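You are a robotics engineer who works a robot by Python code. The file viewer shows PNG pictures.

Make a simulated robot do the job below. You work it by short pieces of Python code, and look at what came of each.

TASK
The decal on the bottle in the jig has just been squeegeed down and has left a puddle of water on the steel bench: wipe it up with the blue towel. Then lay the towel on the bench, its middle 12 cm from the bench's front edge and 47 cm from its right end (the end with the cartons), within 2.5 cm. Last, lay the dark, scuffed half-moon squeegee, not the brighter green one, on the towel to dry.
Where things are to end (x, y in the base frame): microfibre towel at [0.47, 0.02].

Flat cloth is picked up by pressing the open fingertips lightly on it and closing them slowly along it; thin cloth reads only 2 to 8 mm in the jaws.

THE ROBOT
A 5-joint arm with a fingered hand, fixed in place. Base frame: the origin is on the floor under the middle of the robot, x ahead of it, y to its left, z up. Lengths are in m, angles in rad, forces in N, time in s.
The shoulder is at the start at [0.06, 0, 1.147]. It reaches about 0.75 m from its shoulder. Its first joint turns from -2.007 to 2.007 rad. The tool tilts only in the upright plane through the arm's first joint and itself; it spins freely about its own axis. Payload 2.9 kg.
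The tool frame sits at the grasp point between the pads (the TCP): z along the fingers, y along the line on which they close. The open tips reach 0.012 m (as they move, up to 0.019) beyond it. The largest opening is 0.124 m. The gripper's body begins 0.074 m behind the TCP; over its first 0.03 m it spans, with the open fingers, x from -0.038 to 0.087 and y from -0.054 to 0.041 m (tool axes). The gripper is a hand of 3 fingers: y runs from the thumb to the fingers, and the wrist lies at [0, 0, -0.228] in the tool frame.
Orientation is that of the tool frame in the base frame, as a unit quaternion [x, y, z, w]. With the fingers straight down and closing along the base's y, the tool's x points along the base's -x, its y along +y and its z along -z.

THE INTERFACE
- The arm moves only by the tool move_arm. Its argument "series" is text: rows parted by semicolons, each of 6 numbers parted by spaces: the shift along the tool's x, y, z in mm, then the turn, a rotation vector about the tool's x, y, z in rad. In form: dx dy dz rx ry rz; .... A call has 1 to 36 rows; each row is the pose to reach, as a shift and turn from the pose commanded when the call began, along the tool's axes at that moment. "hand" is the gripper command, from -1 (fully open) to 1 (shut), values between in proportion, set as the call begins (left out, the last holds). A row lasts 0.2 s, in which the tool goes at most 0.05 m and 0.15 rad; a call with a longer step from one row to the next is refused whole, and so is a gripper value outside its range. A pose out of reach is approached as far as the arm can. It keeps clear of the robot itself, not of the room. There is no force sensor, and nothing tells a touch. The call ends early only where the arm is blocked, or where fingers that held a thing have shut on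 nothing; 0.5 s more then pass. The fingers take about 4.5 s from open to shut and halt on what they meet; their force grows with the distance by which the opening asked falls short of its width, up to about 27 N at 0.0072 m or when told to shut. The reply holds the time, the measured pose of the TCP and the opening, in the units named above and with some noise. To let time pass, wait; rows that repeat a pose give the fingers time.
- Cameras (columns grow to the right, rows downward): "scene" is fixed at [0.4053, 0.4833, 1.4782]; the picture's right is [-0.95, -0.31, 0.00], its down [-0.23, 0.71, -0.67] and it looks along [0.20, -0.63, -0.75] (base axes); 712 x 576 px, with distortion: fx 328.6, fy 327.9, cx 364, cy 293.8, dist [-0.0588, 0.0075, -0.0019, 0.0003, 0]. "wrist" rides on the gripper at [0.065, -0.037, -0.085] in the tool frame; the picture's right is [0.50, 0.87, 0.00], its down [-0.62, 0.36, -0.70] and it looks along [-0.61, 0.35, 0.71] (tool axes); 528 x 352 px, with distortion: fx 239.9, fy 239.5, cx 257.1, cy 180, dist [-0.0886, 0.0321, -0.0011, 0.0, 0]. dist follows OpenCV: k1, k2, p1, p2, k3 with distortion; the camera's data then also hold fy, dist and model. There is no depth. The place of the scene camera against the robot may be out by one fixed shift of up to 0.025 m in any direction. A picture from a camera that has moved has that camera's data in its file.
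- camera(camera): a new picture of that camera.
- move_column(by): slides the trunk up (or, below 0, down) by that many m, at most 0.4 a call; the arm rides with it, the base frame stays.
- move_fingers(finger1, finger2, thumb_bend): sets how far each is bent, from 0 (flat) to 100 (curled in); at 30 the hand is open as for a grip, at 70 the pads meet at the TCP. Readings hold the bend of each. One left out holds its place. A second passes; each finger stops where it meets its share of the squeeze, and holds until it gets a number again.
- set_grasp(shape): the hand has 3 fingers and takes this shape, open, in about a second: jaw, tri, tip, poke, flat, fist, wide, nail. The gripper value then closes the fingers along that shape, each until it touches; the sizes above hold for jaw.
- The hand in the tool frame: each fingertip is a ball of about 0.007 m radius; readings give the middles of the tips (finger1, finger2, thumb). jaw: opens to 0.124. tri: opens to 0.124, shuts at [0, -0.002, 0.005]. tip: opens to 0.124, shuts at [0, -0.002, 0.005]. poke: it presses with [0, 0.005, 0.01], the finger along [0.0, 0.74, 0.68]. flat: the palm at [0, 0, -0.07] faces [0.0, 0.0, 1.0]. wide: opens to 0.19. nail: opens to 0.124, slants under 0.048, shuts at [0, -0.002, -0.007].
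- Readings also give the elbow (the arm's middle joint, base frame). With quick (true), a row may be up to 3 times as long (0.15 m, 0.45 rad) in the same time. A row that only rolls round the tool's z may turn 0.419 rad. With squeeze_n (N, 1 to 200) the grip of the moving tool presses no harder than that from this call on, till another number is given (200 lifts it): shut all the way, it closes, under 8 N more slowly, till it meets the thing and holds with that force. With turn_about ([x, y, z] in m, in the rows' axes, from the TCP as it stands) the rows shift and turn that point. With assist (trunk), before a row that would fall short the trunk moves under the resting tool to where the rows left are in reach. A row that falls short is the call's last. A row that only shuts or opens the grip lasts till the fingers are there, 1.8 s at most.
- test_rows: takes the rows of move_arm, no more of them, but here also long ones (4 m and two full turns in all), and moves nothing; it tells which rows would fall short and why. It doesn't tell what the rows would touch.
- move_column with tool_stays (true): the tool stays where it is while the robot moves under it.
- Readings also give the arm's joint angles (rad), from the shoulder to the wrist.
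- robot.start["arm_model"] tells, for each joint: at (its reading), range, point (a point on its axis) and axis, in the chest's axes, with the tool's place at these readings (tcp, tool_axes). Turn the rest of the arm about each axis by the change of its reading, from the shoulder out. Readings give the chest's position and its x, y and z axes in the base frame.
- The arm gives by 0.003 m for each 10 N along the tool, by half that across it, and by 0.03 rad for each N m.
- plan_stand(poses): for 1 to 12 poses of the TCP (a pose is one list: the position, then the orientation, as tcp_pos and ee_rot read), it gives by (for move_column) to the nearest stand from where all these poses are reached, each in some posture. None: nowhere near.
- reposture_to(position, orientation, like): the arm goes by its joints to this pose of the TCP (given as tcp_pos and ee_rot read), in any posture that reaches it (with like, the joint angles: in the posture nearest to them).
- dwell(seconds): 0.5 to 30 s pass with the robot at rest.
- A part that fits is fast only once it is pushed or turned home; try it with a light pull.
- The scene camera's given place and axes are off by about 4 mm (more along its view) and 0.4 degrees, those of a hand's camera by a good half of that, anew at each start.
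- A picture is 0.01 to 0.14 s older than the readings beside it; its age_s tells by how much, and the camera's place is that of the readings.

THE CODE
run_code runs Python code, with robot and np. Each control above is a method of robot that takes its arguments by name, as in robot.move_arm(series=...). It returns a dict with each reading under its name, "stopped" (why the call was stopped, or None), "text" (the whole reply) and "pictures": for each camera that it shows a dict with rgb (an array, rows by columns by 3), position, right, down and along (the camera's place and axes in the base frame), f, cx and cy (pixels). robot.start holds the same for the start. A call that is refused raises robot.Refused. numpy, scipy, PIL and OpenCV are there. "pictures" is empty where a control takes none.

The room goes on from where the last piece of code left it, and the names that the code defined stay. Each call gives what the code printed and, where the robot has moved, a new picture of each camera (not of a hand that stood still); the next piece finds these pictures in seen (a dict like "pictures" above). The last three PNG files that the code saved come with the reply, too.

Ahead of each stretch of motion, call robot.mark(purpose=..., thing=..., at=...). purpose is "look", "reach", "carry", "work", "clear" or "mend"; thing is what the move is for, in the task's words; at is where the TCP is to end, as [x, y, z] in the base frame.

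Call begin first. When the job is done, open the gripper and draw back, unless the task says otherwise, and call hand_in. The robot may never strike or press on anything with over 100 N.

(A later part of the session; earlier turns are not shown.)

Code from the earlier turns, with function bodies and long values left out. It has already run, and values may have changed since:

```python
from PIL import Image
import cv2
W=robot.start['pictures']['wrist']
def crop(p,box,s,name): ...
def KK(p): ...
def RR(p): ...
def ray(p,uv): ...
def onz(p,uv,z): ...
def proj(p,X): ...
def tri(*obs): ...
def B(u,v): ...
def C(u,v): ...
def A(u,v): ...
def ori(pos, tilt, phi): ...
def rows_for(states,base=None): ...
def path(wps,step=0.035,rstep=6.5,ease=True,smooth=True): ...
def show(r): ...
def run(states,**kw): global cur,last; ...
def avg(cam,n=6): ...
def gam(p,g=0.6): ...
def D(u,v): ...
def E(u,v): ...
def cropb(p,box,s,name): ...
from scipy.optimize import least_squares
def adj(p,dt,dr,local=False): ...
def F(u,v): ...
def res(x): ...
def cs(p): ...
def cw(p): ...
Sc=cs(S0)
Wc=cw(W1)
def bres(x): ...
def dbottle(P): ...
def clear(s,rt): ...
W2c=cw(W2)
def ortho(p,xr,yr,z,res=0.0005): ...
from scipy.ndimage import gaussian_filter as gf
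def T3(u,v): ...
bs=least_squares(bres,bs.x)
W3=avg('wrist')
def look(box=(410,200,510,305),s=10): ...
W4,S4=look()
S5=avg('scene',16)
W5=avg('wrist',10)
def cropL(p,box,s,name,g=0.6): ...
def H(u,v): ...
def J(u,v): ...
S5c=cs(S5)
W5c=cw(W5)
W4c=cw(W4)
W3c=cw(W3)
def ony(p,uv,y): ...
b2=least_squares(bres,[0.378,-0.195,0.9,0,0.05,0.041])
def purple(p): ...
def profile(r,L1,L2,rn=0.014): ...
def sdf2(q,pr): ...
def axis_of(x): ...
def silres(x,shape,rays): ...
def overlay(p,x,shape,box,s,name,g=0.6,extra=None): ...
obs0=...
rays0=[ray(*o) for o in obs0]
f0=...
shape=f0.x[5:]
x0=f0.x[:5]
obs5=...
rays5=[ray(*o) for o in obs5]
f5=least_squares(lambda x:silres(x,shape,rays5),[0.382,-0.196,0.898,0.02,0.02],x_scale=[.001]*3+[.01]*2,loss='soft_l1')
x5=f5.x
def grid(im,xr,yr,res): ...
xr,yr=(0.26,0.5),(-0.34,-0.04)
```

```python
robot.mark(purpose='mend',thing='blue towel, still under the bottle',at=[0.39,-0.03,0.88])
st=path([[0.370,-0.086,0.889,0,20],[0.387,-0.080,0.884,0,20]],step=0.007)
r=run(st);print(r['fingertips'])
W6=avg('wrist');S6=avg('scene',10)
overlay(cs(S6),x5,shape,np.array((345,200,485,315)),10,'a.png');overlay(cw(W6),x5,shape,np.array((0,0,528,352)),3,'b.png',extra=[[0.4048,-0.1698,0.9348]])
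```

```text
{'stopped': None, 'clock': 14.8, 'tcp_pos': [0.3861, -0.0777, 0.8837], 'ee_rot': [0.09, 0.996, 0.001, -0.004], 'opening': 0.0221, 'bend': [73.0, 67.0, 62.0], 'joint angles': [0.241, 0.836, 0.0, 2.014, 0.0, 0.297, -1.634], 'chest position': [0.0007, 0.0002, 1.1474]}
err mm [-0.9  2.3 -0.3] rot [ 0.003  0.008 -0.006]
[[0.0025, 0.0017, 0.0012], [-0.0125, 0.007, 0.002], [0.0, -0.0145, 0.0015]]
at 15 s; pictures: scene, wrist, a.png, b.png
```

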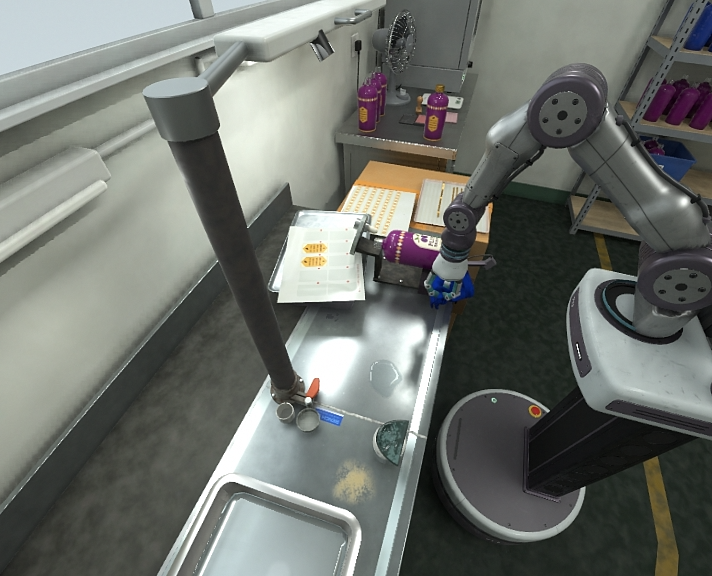

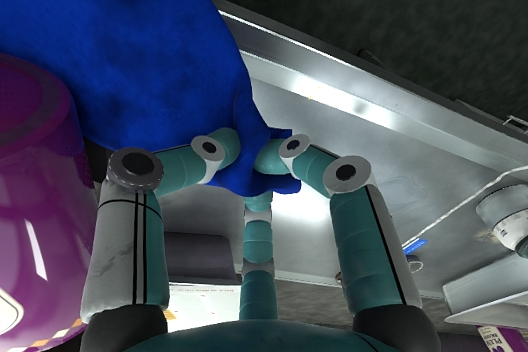

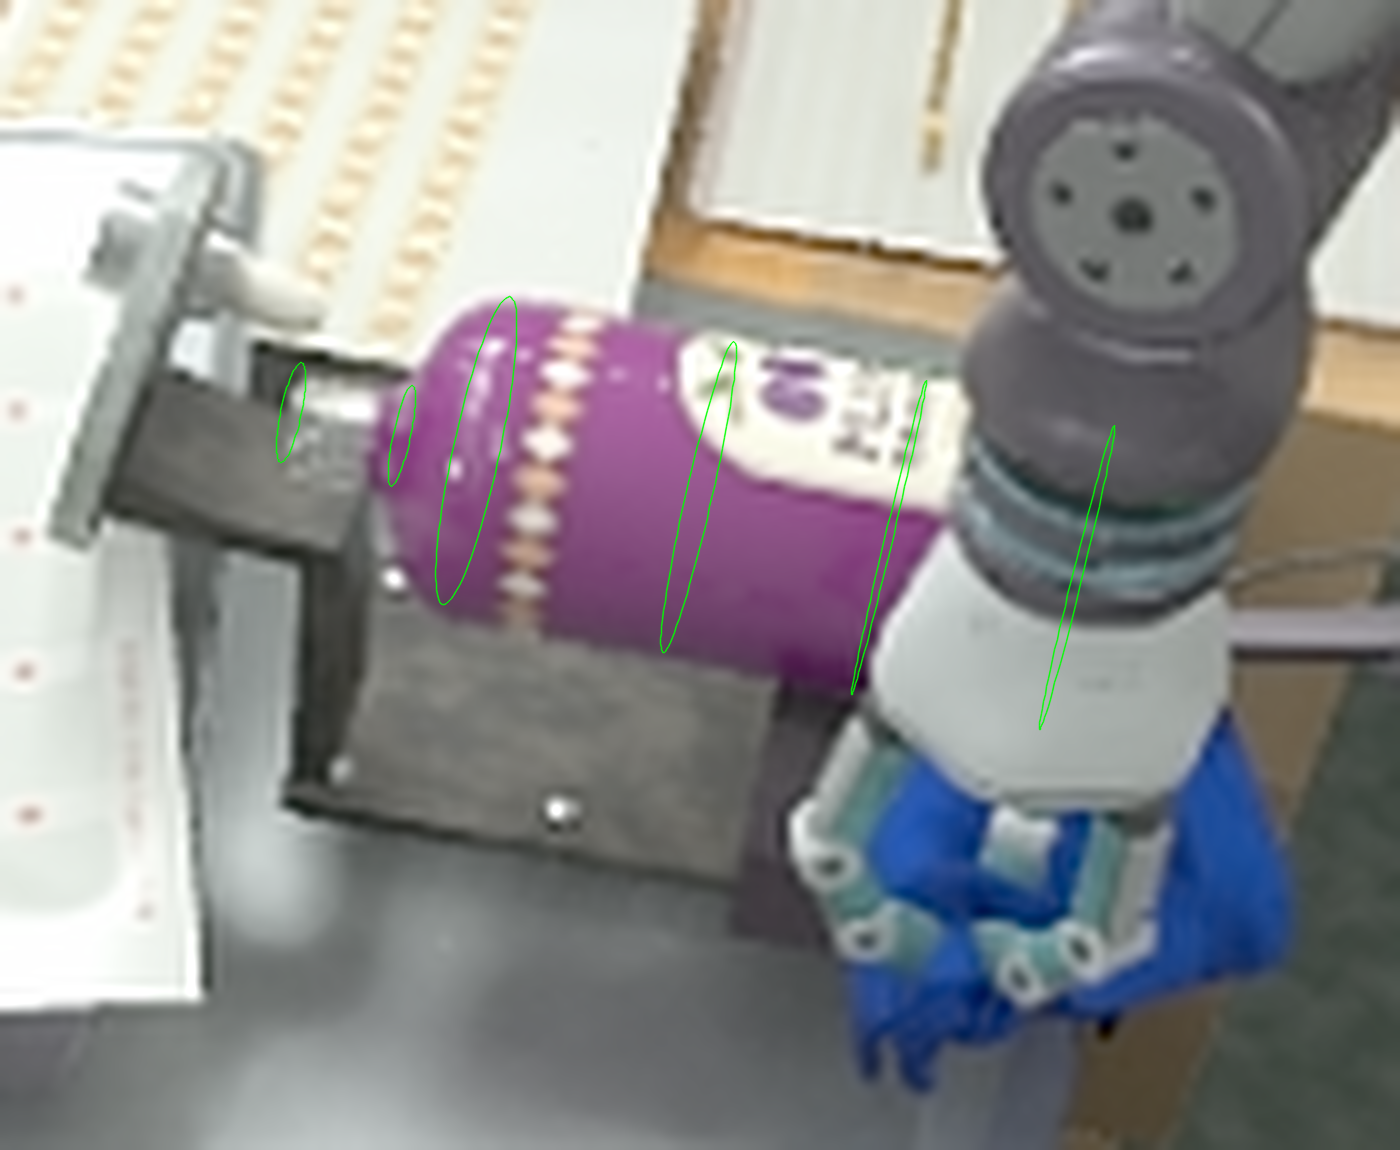

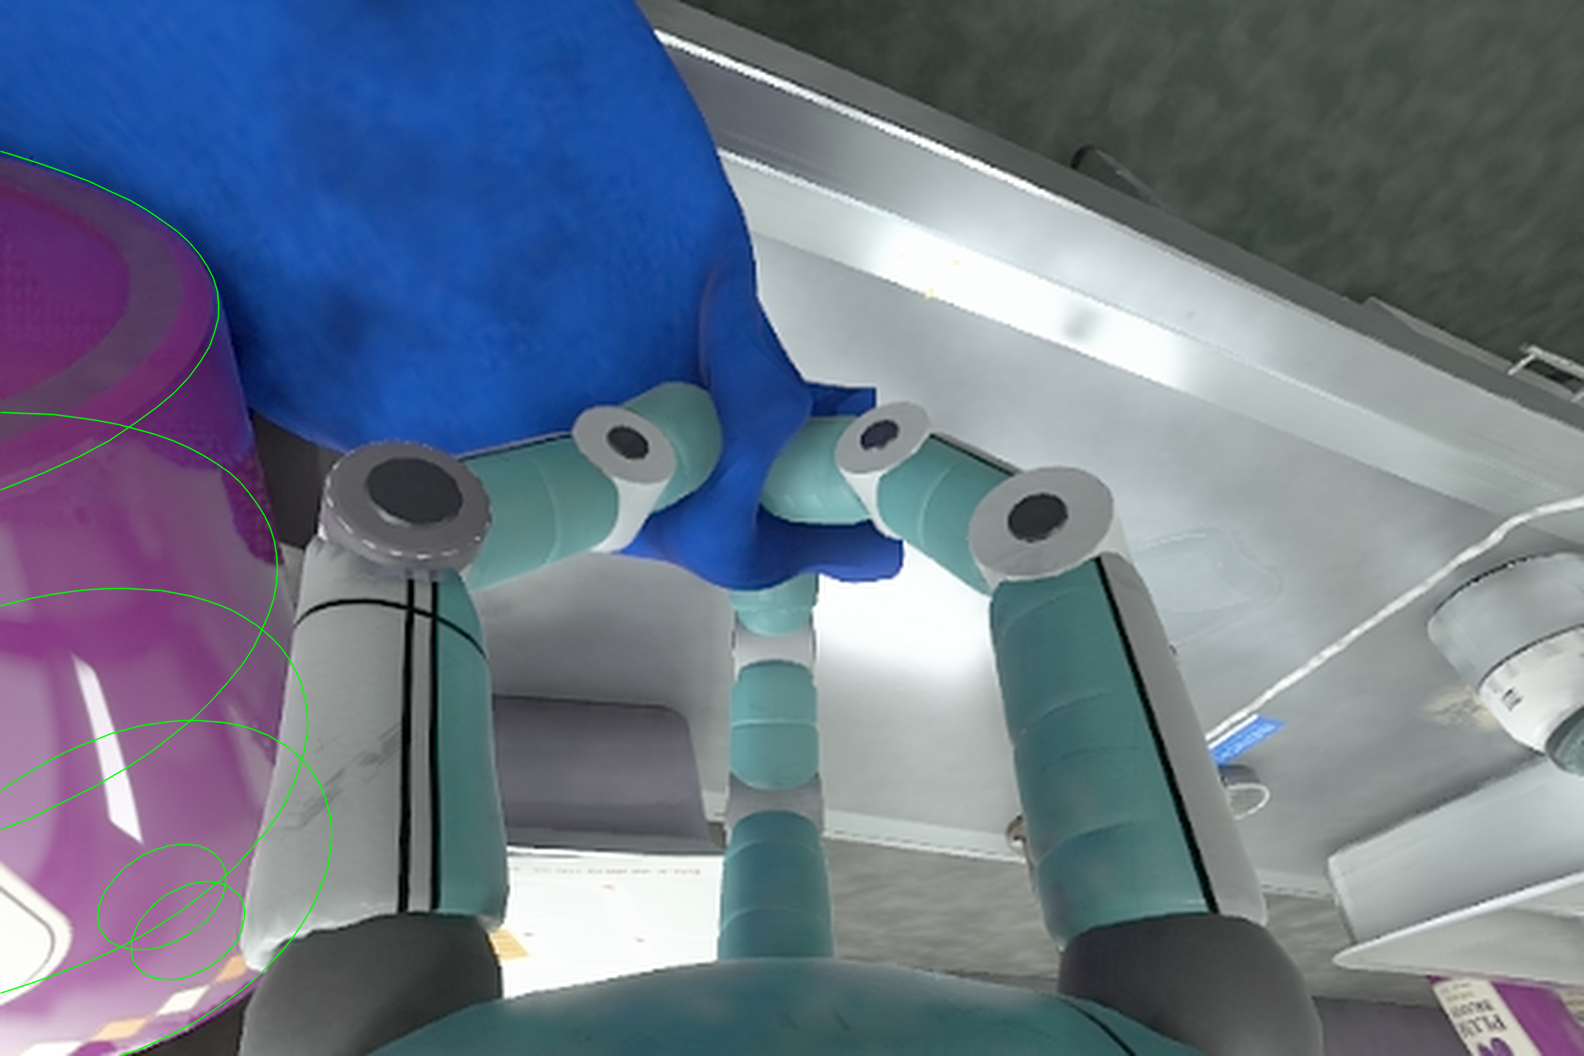

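```python
def bshift(p,ref=None,box=(392,234,428,256)):
    ref=S5 if ref is None else ref
    g=lambda q:cv2.resize(np.asarray(q['rgb']).astype(np.float32)[...,1],None,fx=4,fy=4,interpolation=cv2.INTER_CUBIC)
    a=g(ref)[box[1]*4:box[3]*4,box[0]*4:box[2]*4];b=g(p)[box[1]*4-32:box[3]*4+32,box[0]*4-32:box[2]*4+32]
    m=cv2.matchTemplate(b,a,cv2.TM_CCOEFF_NORMED);_,v,_,l=cv2.minMaxLoc(m);return (l[0]-32)/4,(l[1]-32)/4,round(v,3)
print(bshift(S6))
st=path([[0.389,-0.068,0.882,0,20]],step=0.005,ease=False)
r=run(st)
W7=avg('wrist');S7=avg('scene',6);print(bshift(S7))
xr,yr=(0.26,0.5),(-0.30,-0.02)
Image.fromarray(np.hstack([grid(ortho(gam(cw(q)),xr,yr,0.862),xr,yr,0.0005) for q in (W5,W6,W7)])).save('a.png')
```

```text
(0.0, 0.0, 1.0)
{'stopped': None, 'clock': 16.1, 'tcp_pos': [0.3899, -0.0682, 0.8826], 'ee_rot': [0.089, 0.996, 0.0, -0.003], 'opening': 0.0223, 'bend': [73.0, 67.0, 62.0], 'joint angles': [0.206, 0.841, 0.0, 2.011, 0.0, 0.297, -1.599], 'chest position': [0.0007, 0.0003, 1.1474]}
err mm [ 0.9 -0.2  0.6] rot [ 0.001  0.006 -0.004]
(0.0, 0.0, 1.0)
at 16 s; pictures: scene, wrist, a.png
```

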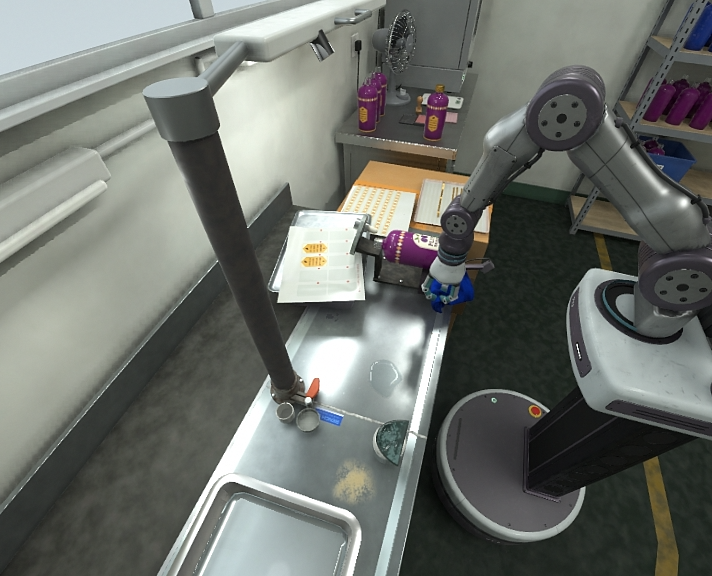

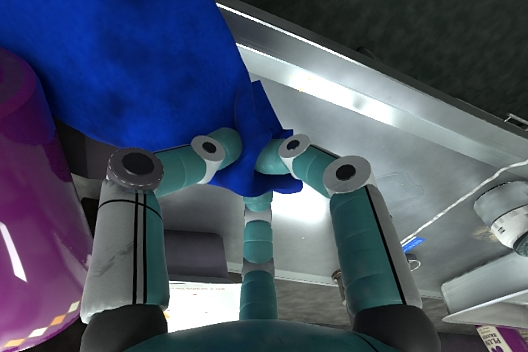

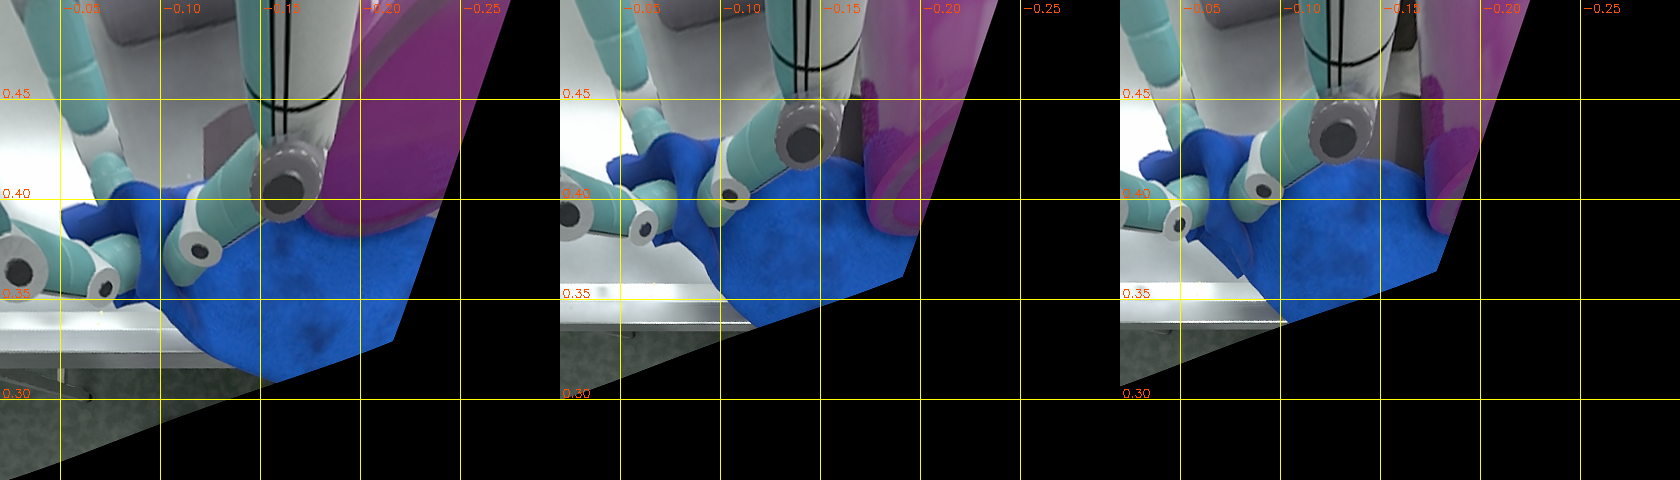

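```python
r=run(path([[0.391,-0.046,0.882,0,20]],step=0.006,ease=False))
b=bshift(avg('scene',2));print(b)
if abs(b[0])<=0.25 and abs(b[1])<=0.25 and b[2]>0.98:
    r=run(path([[0.395,-0.005,0.888,0,20]],step=0.009,ease=False))
    print(bshift(avg('scene',2)))
W8,S8=look((360,200,510,380),6)
```

```text
{'stopped': None, 'clock': 17.2, 'tcp_pos': [0.3922, -0.0465, 0.8829], 'ee_rot': [0.089, 0.996, -0.001, -0.003], 'opening': 0.0223, 'bend': [73.0, 67.0, 62.0], 'joint angles': [0.141, 0.84, 0.0, 2.021, 0.0, 0.284, -1.534], 'chest position': [0.0007, 0.0005, 1.1474]}
err mm [ 1.2 -0.5  0.9] rot [-0.001  0.006 -0.004]
(0.0, 0.0, 1.0)
{'stopped': None, 'clock': 18.8, 'tcp_pos': [0.3952, -0.0024, 0.8879], 'ee_rot': [0.089, 0.996, -0.001, -0.003], 'opening': 0.0223, 'bend': [73.0, 67.0, 62.0], 'joint angles': [0.012, 0.822, 0.0, 2.023, 0.0, 0.3, -1.405], 'chest position': [0.0, 0.0019, 1.1486]}
err mm [ 0.2  2.6 -0.1] rot [-0.001  0.006 -0.004]
(0.0, 0.0, 1.0)
cam err mm [ 0.3  2.2 -1.9]
at 20 s; pictures: scene, wrist, a.png, b.png
```

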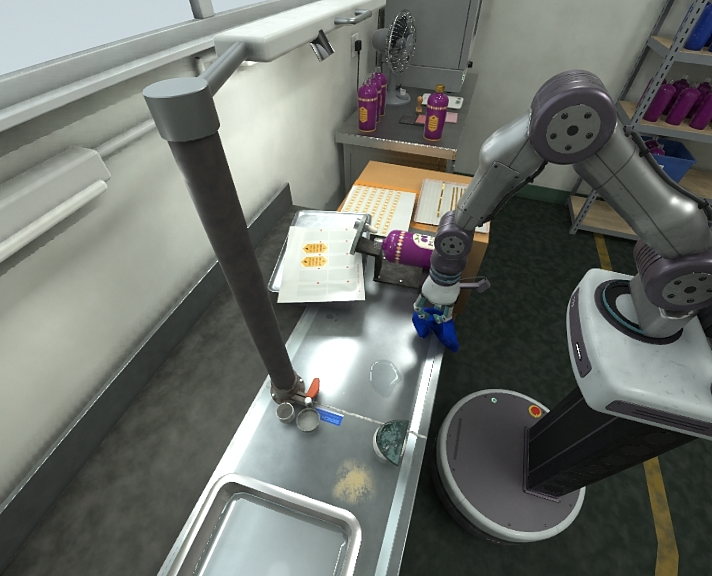

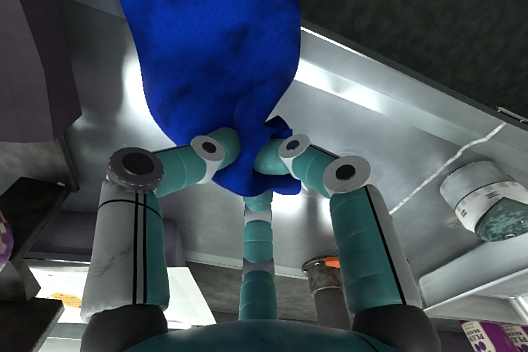

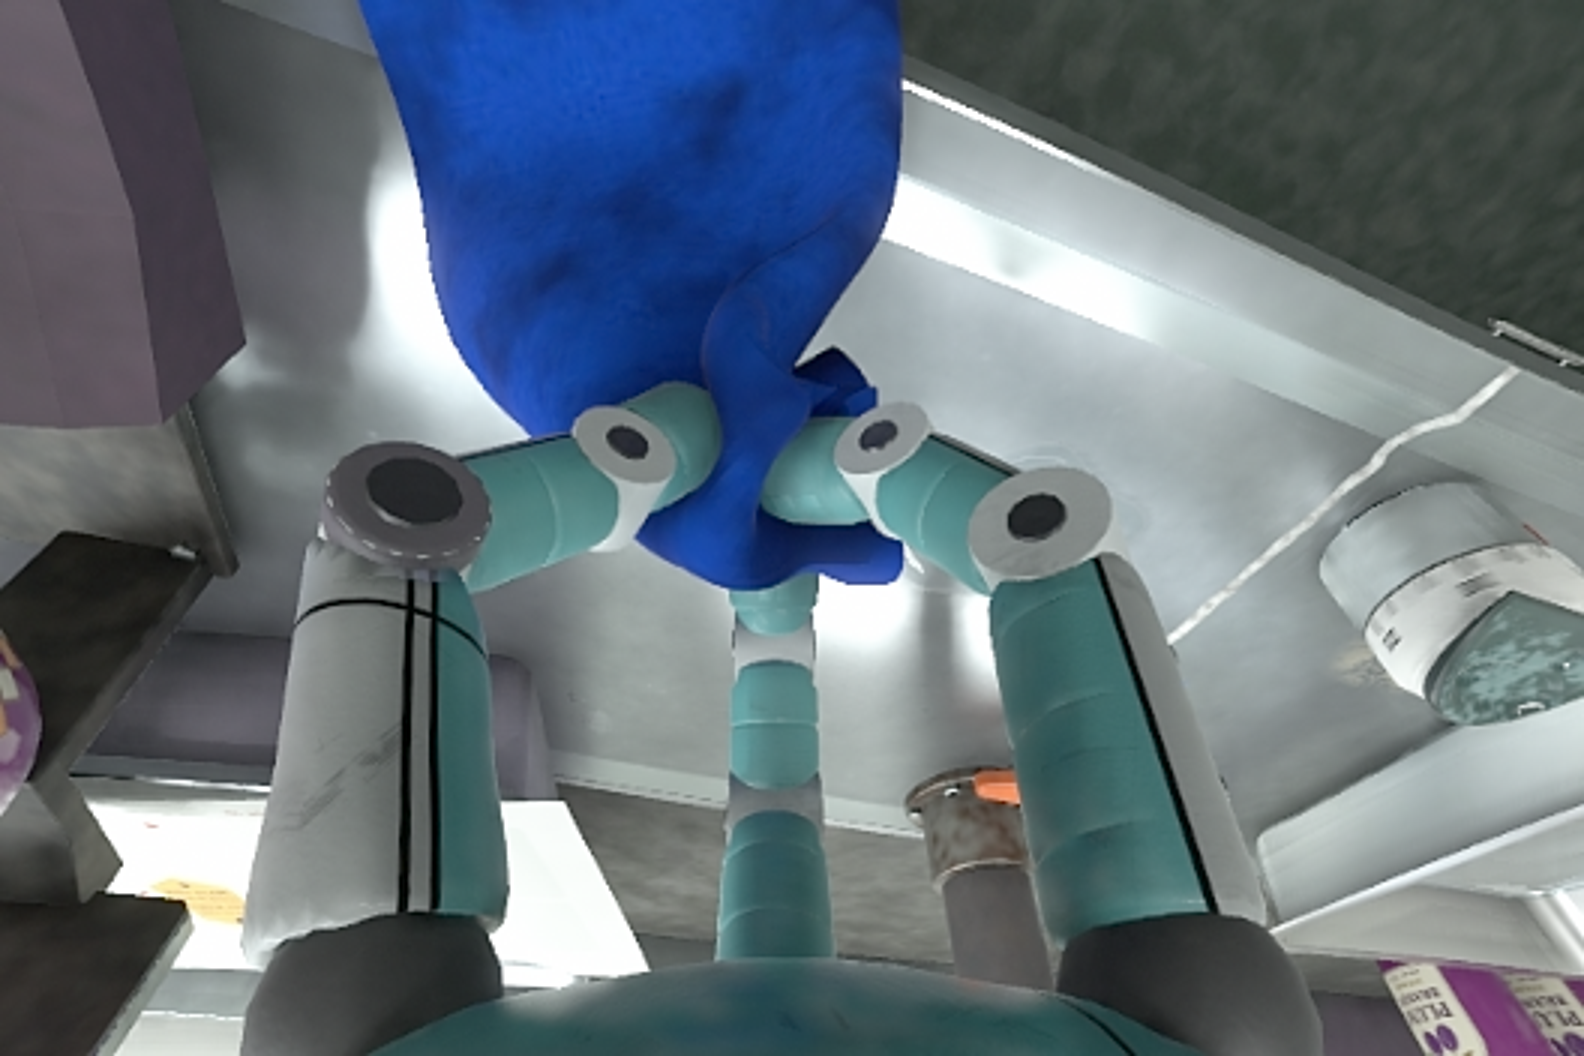

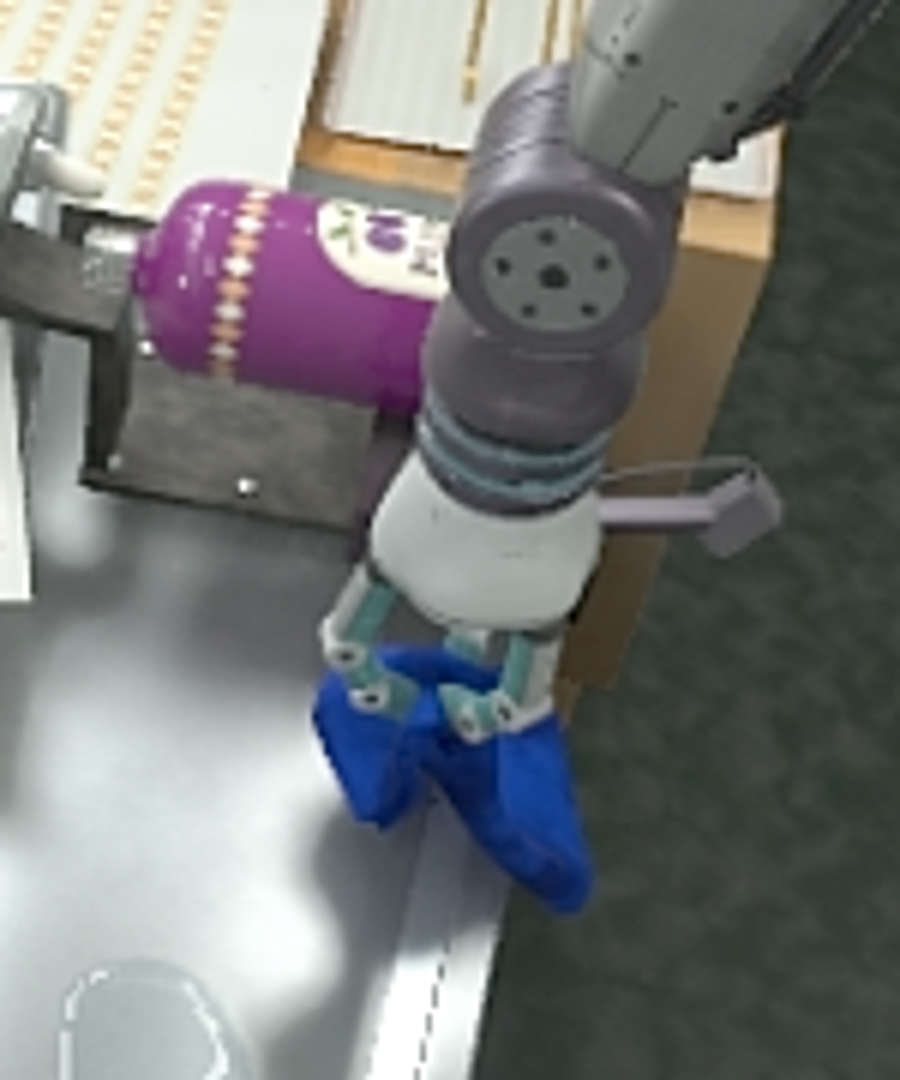

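```python
W0c=cw(W);W6c=cw(W6);W7c=cw(W7);W8c=cw(W8)
print('speck',tri((W0c,C(47,381)),(W3c,T3(1043,771)),(W5c,T3(915,738))))
print('sticker',tri((W0c,C(490,462)),(W4c,T3(1383,778)),(W6c,T3(1283,724))),tri((Sc,B(400,478)),(W4c,T3(1383,778)),(W6c,T3(1283,724))))
print('weld edge',tri((W0c,C(612,95)),(W8c,T3(1515,368)),(W5c,T3(1535,523))),tri((Sc,B(832,537)),(W8c,T3(1515,368)),(W5c,T3(1535,523))))
print('sq corner',tri((W0c,C(548,269)),(W8c,T3(1511,591))),tri((Sc,B(745,452)),(W8c,T3(1511,591))))
print('rim speck',tri((W4c,T3(1148,420)),(W5c,T3(916,391)),(W6c,T3(930,293)),(W0c,T3(250,47))))
xr,yr=(0.30,0.72),(-0.2,0.36)
Image.fromarray(np.vstack([grid(ortho(q,xr,yr,0.78,0.0007),xr,yr,0.0007) for q in (Sc,W0c)])).save('a.png')
```

```text
speck (array([0.584 , 0.0698, 0.7774]), [0.0014, 0.0012, 0.0007])
sticker (array([0.5319, 0.2556, 0.7766]), [0.0002, 0.0002, 0.0003]) (array([0.5285, 0.2515, 0.7784]), [0.0022, 0.001, 0.0013])
weld edge (array([0.3524, 0.2252, 0.7837]), [0.0017, 0.0011, 0.0007]) (array([0.3515, 0.2239, 0.7841]), [0.0002, 0.0003, 0.0002])
sq corner (array([0.3956, 0.2264, 0.8398]), [0.0011, 0.0011]) (array([0.394 , 0.2231, 0.8409]), [0.0002, 0.0002])
rim speck (array([ 0.3876, -0.0346,  0.7782]), [0.0005, 0.0007, 0.0007, 0.0004])
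at 20 s; pictures: a.png
```

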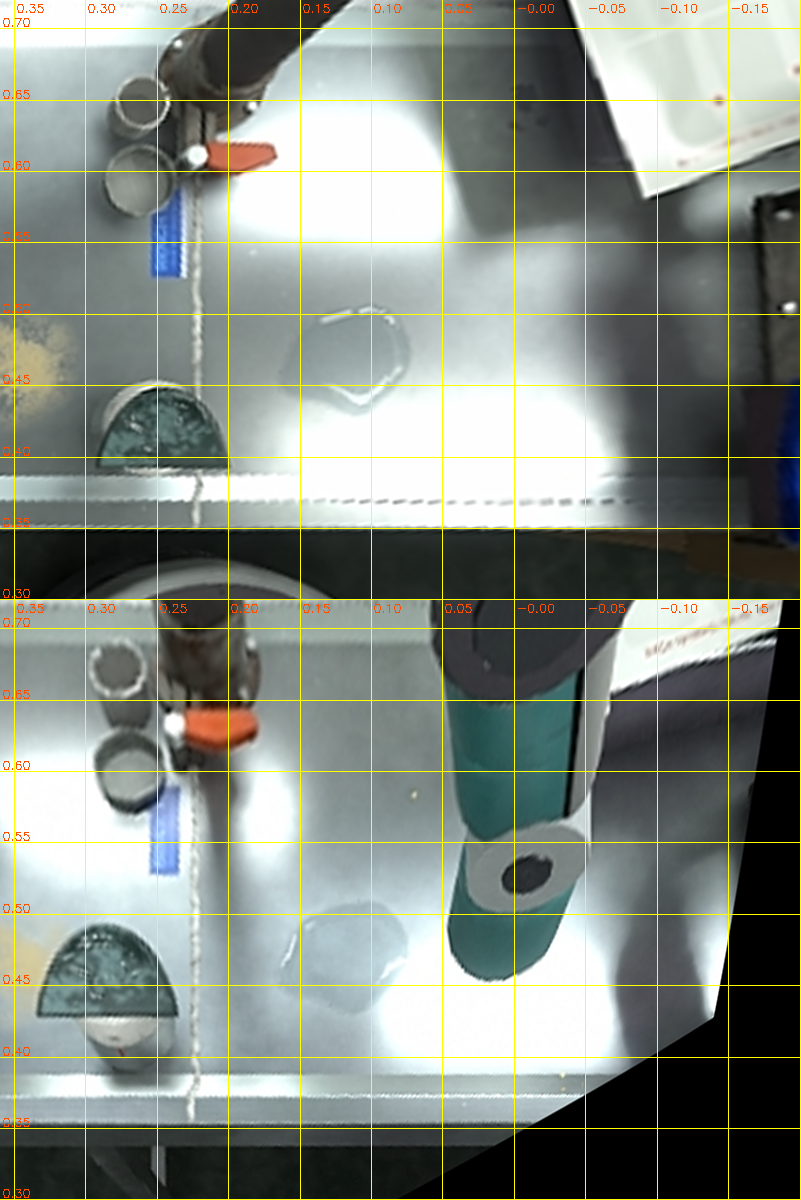

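```python
print('sheet corner',tri((W2c,T3(905,832)),(W8c,T3(565,802)),(Sc,H(203,1000))))
robot.mark(purpose='carry',thing='blue towel',at=[0.44,0.14,0.798])
st=path([[0.425,0.07,0.885,0,20],[0.44,0.13,0.835,0,20],[0.44,0.14,0.812,0,20]],step=0.025)
st=np.vstack([st,[[0.44,0.14,0.804,0,20],[0.44,0.14,0.799,0,20]]])
r=run(st);print(r['fingertips'])
W9,S9=look((330,280,480,460),6)
```

```text
sheet corner (array([ 0.5588, -0.0184,  0.8668]), [0.0011, 0.0017, 0.0008])
{'stopped': None, 'clock': 22.0, 'tcp_pos': [0.4404, 0.1404, 0.7982], 'ee_rot': [0.089, 0.996, -0.001, -0.001], 'opening': 0.0223, 'bend': [73.0, 67.0, 62.0], 'joint angles': [-0.349, 1.201, 0.0, 1.539, 0.0, 0.405, -1.044], 'chest position': [0.0, 0.0024, 1.1487]}
err mm [ 0.4  0.4 -0.8] rot [-0.002  0.002 -0.004]
[[0.0037, 0.0026, 0.0008], [-0.0125, 0.007, 0.002], [0.0, -0.0145, 0.0015]]
cam err mm [ 0.7  0.1 -1. ]
at 22 s; pictures: scene, wrist, a.png, b.png
```

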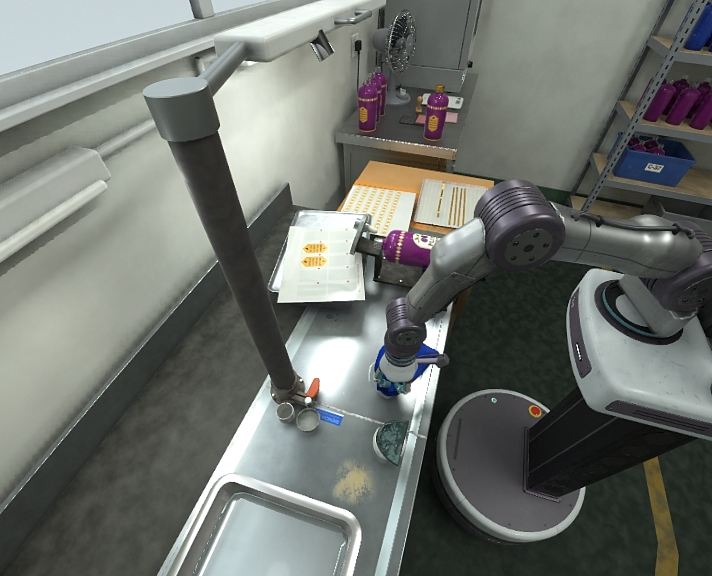

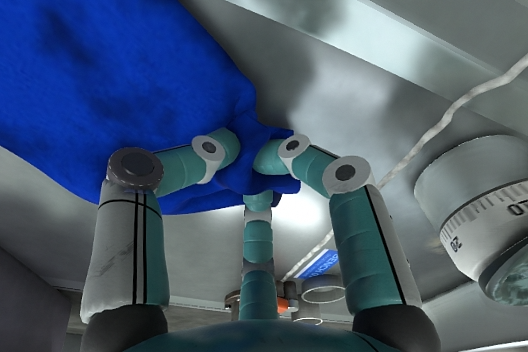

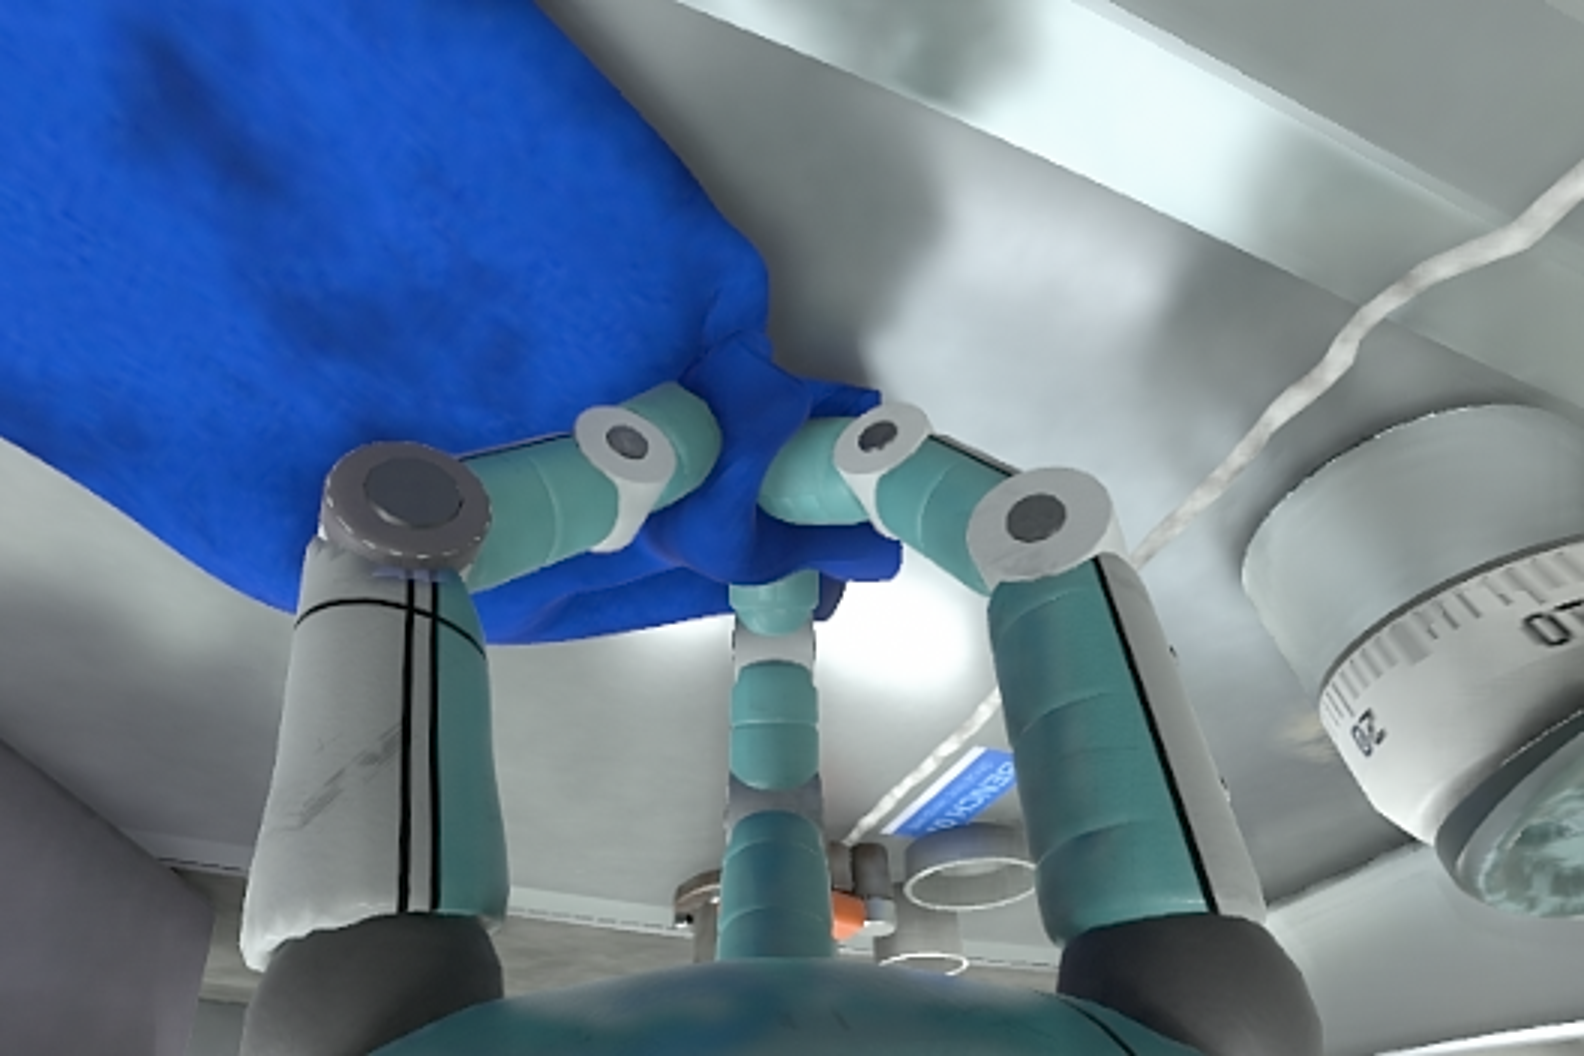

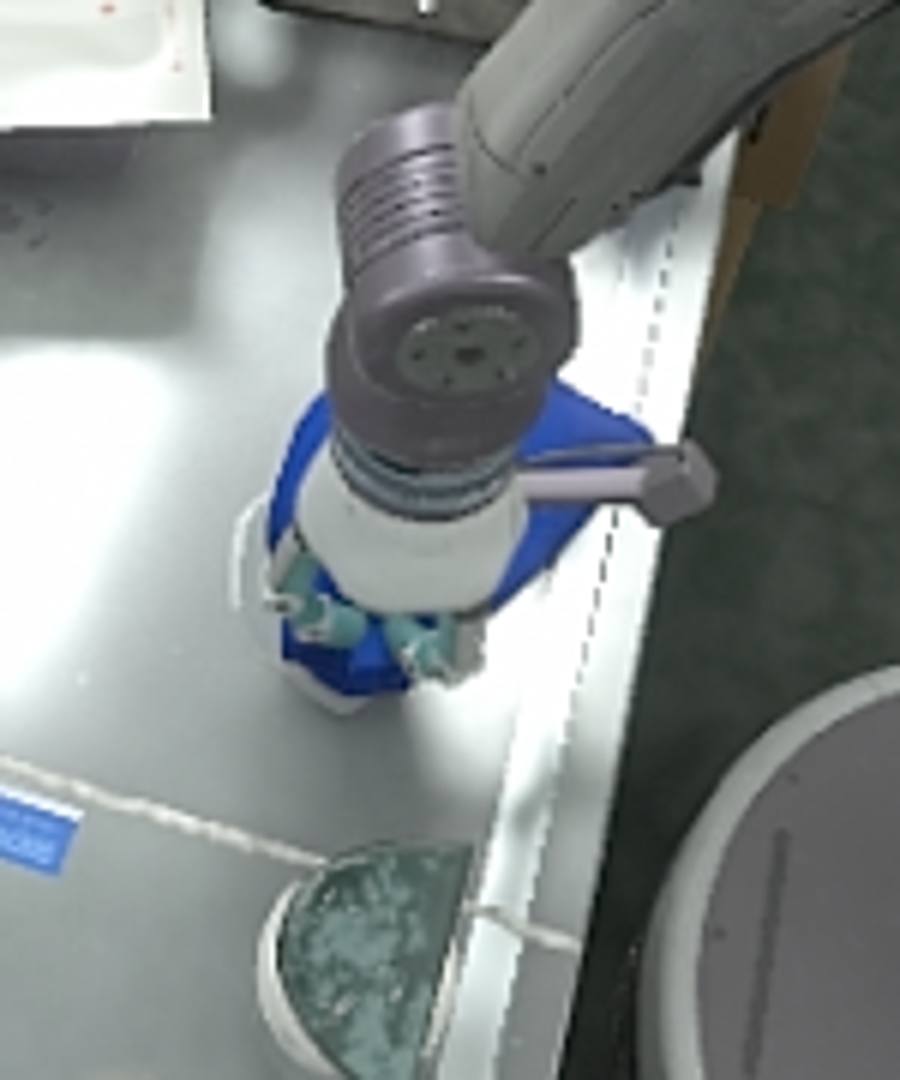

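```python
robot.mark(purpose='work',thing='puddle of water, wiped with the blue towel',at=[0.47,0.12,0.79])
z=0.790
st=path([[0.441,0.148,0.792,0,20],[0.455,0.166,z,0,20],[0.49,0.168,z,0,20],[0.52,0.152,z,0,20],[0.512,0.136,z,0,20],[0.47,0.138,z,0,20],[0.425,0.135,z,0,20]],step=0.013)
r=run(st);print(r['fingertips'])
W10,S10=look((330,280,480,460),6)
```

```text
{'stopped': None, 'clock': 25.9, 'tcp_pos': [0.4291, 0.1357, 0.7943], 'ee_rot': [0.085, 0.996, 0.002, 0.003], 'opening': 0.0224, 'bend': [73.0, 67.0, 62.0], 'joint angles': [-0.349, 1.19, 0.0, 1.62, 0.0, 0.323, -1.051], 'chest position': [-0.0003, 0.0022, 1.1487]}
err mm [4.1 0.7 4.3] rot [ 0.003 -0.006  0.004]
[[0.0037, 0.0026, 0.0008], [-0.0125, 0.007, 0.002], [0.0, -0.0145, 0.0015]]
cam err mm [ 4.5 -0.9  3.6]
at 26 s; pictures: scene, wrist, a.png, b.png
```

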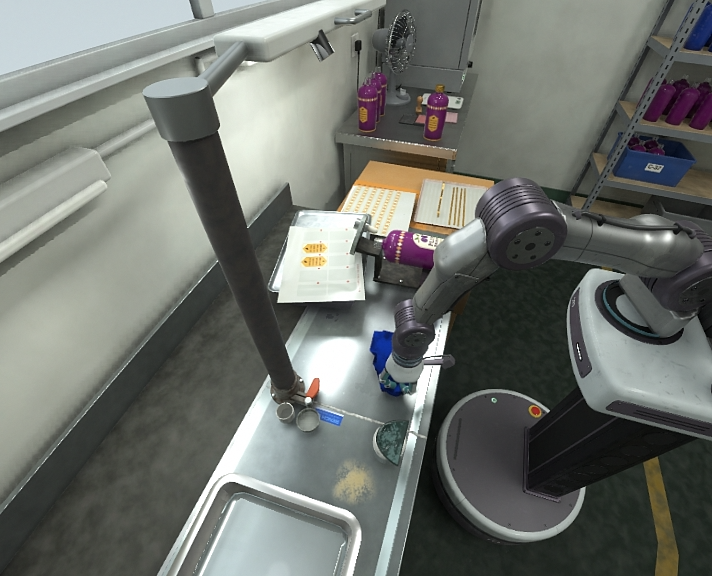

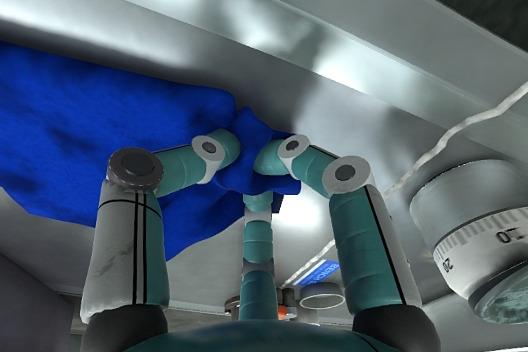

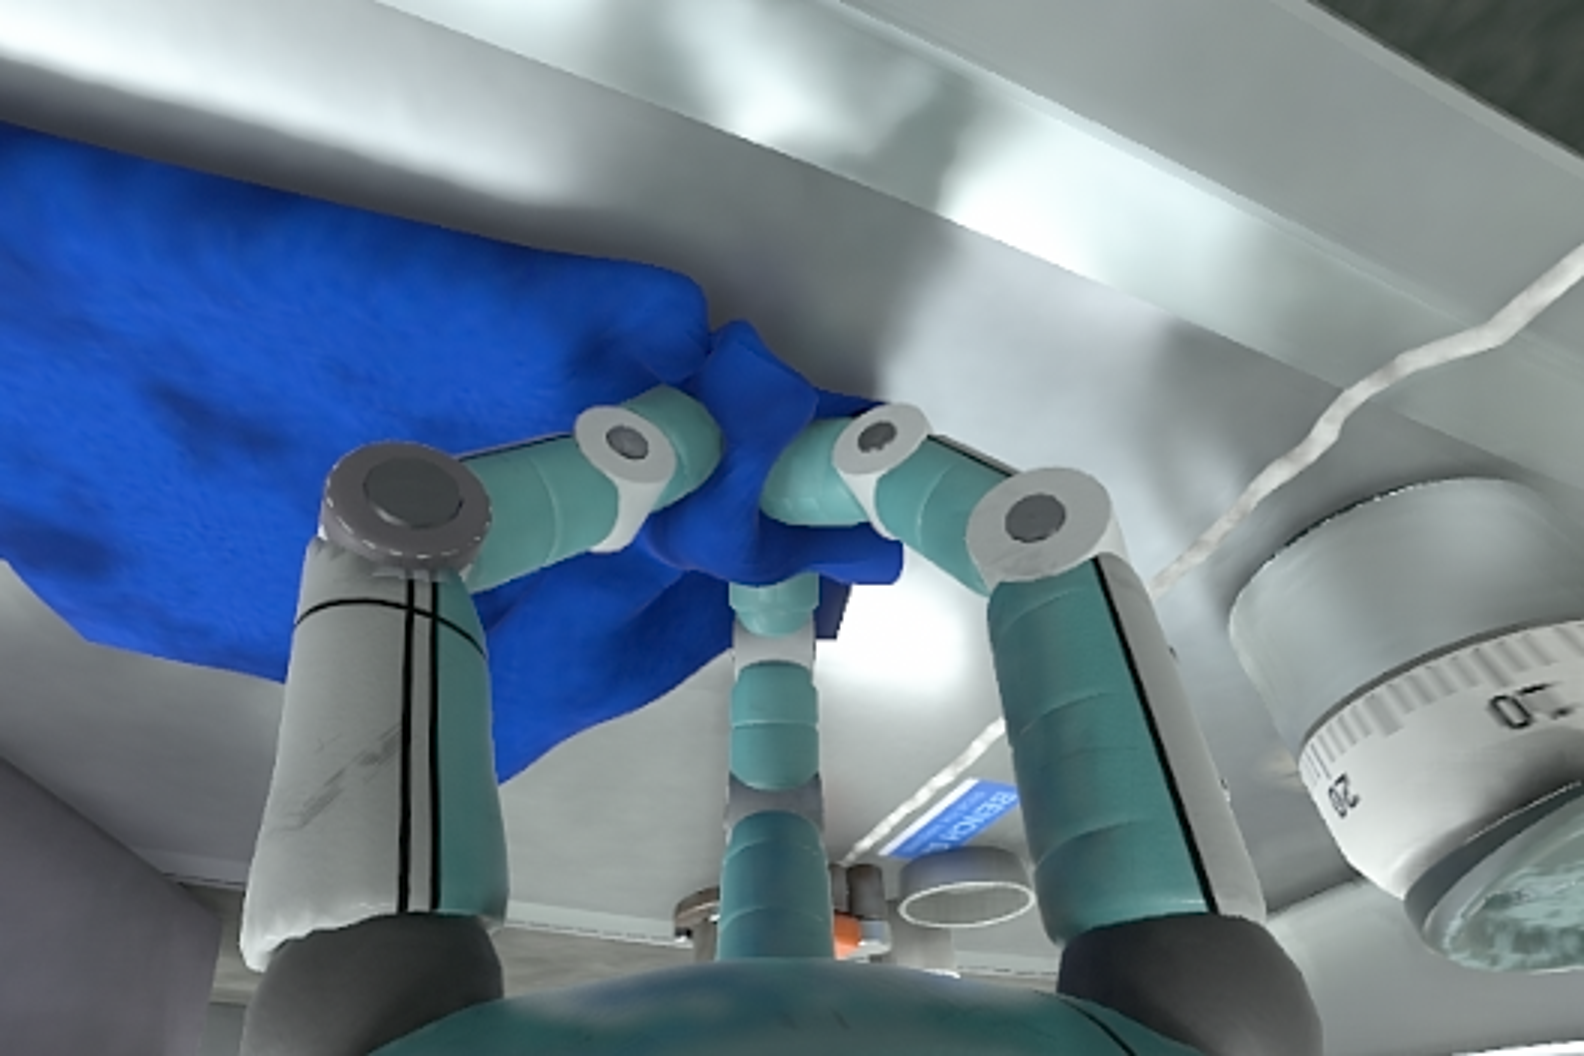

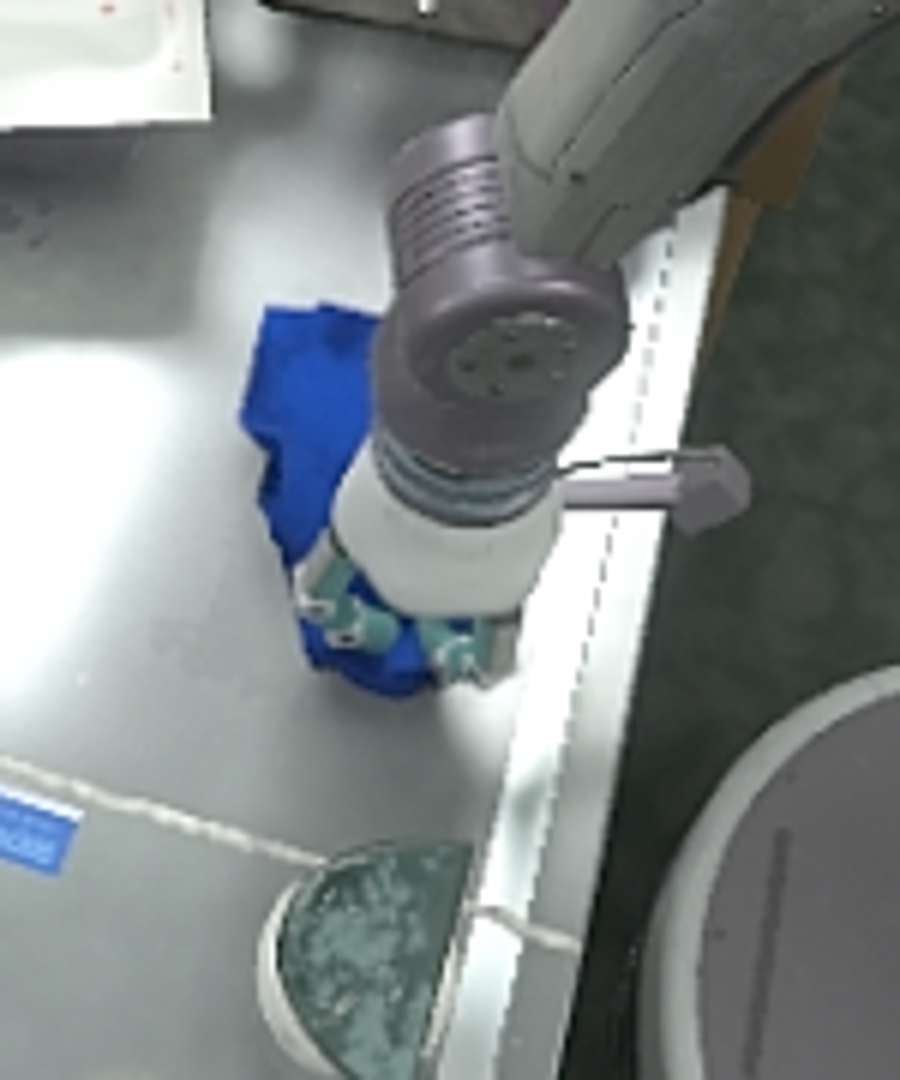

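```python
S10=avg('scene',16)
xr,yr=(0.36,0.62),(-0.06,0.24)
def oz(p,z=0.777,res=0.0005): return ortho(p,xr,yr,z,res)
def hp(a):
    g=a.mean(2);d=gf(g,2)-gf(g,22);return np.repeat((128+14*d)[...,None],3,2)
a0=oz(Sc);a1=oz(cs(S10))
Image.fromarray(np.vstack([np.hstack([grid(a,xr,yr,0.0005) for a in(a0,a1)]),np.hstack([grid(hp(a),xr,yr,0.0005) for a in(a0,a1)])])).save('a.png')
```

```text
at 26 s; pictures: a.png
```

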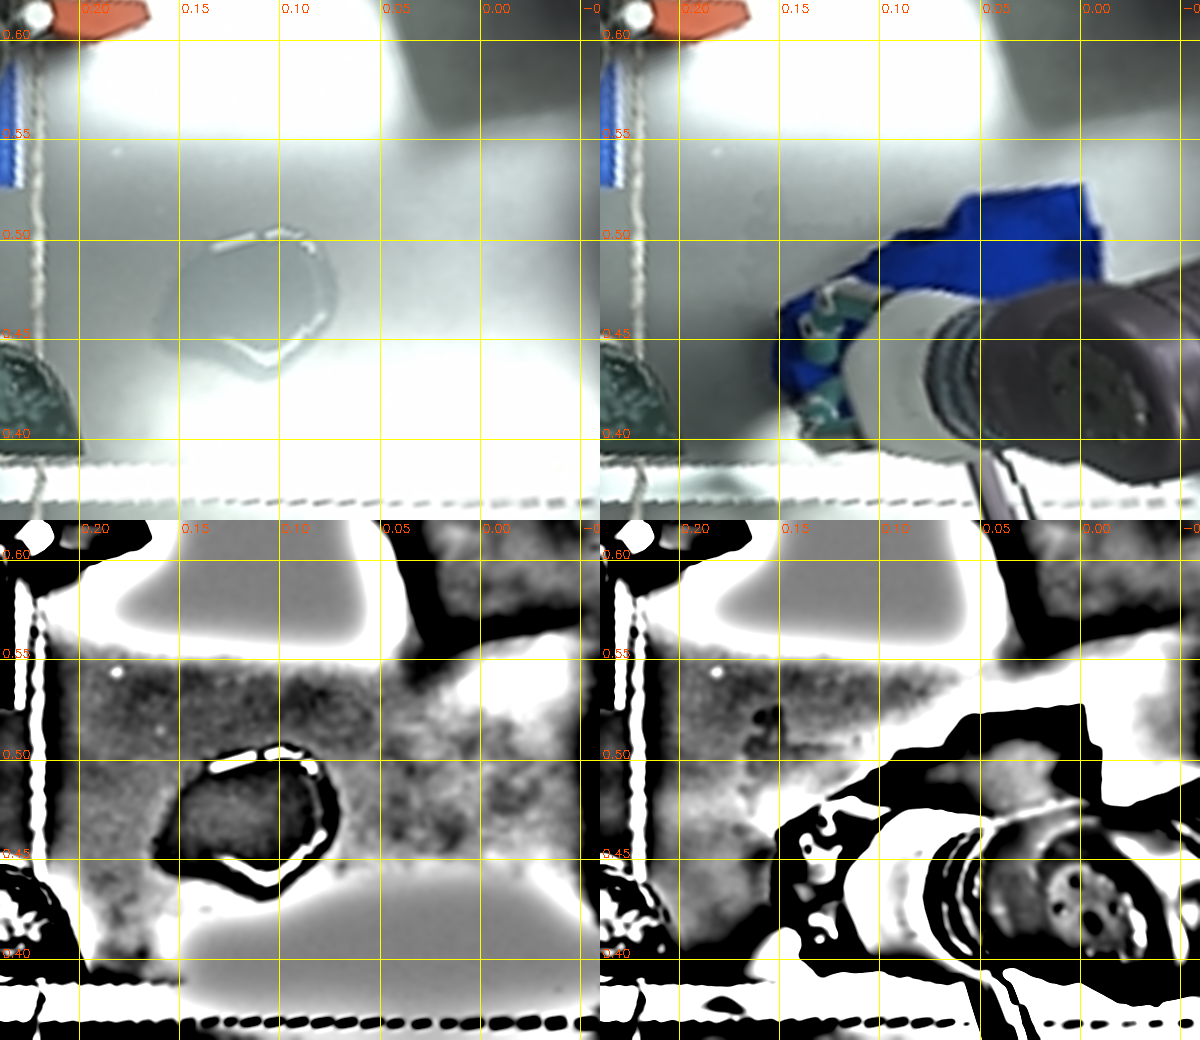

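```python
z=0.7905
def wp(l): return [[x,y,z,0,20] for x,y in l]
st=path(wp([(0.42,0.122),(0.44,0.116),(0.51,0.114),(0.528,0.104),(0.51,0.094),(0.44,0.092),(0.42,0.081),(0.44,0.070),(0.505,0.068),(0.53,0.076)]),step=0.016)
print(len(st));r=run(st);print(r['fingertips'])
W11,S11=look((330,280,480,460),6)
```

```text
24
{'stopped': None, 'clock': 31.0, 'tcp_pos': [0.5293, 0.076, 0.7957], 'ee_rot': [0.086, 0.996, -0.001, 0.001], 'opening': 0.0224, 'bend': [73.0, 67.0, 62.0], 'joint angles': [-0.161, 1.408, 0.0, 0.967, 0.0, 0.768, -1.237], 'chest position': [-0.0025, 0.0016, 1.1474]}
err mm [-0.7  0.   5.2] rot [-0.002 -0.002  0.002]
[[0.0037, 0.0026, 0.0008], [-0.0125, 0.007, 0.002], [0.0, -0.0145, 0.0015]]
cam err mm [-0.4  0.3  3.1]
at 31 s; pictures: scene, wrist, a.png, b.png
```

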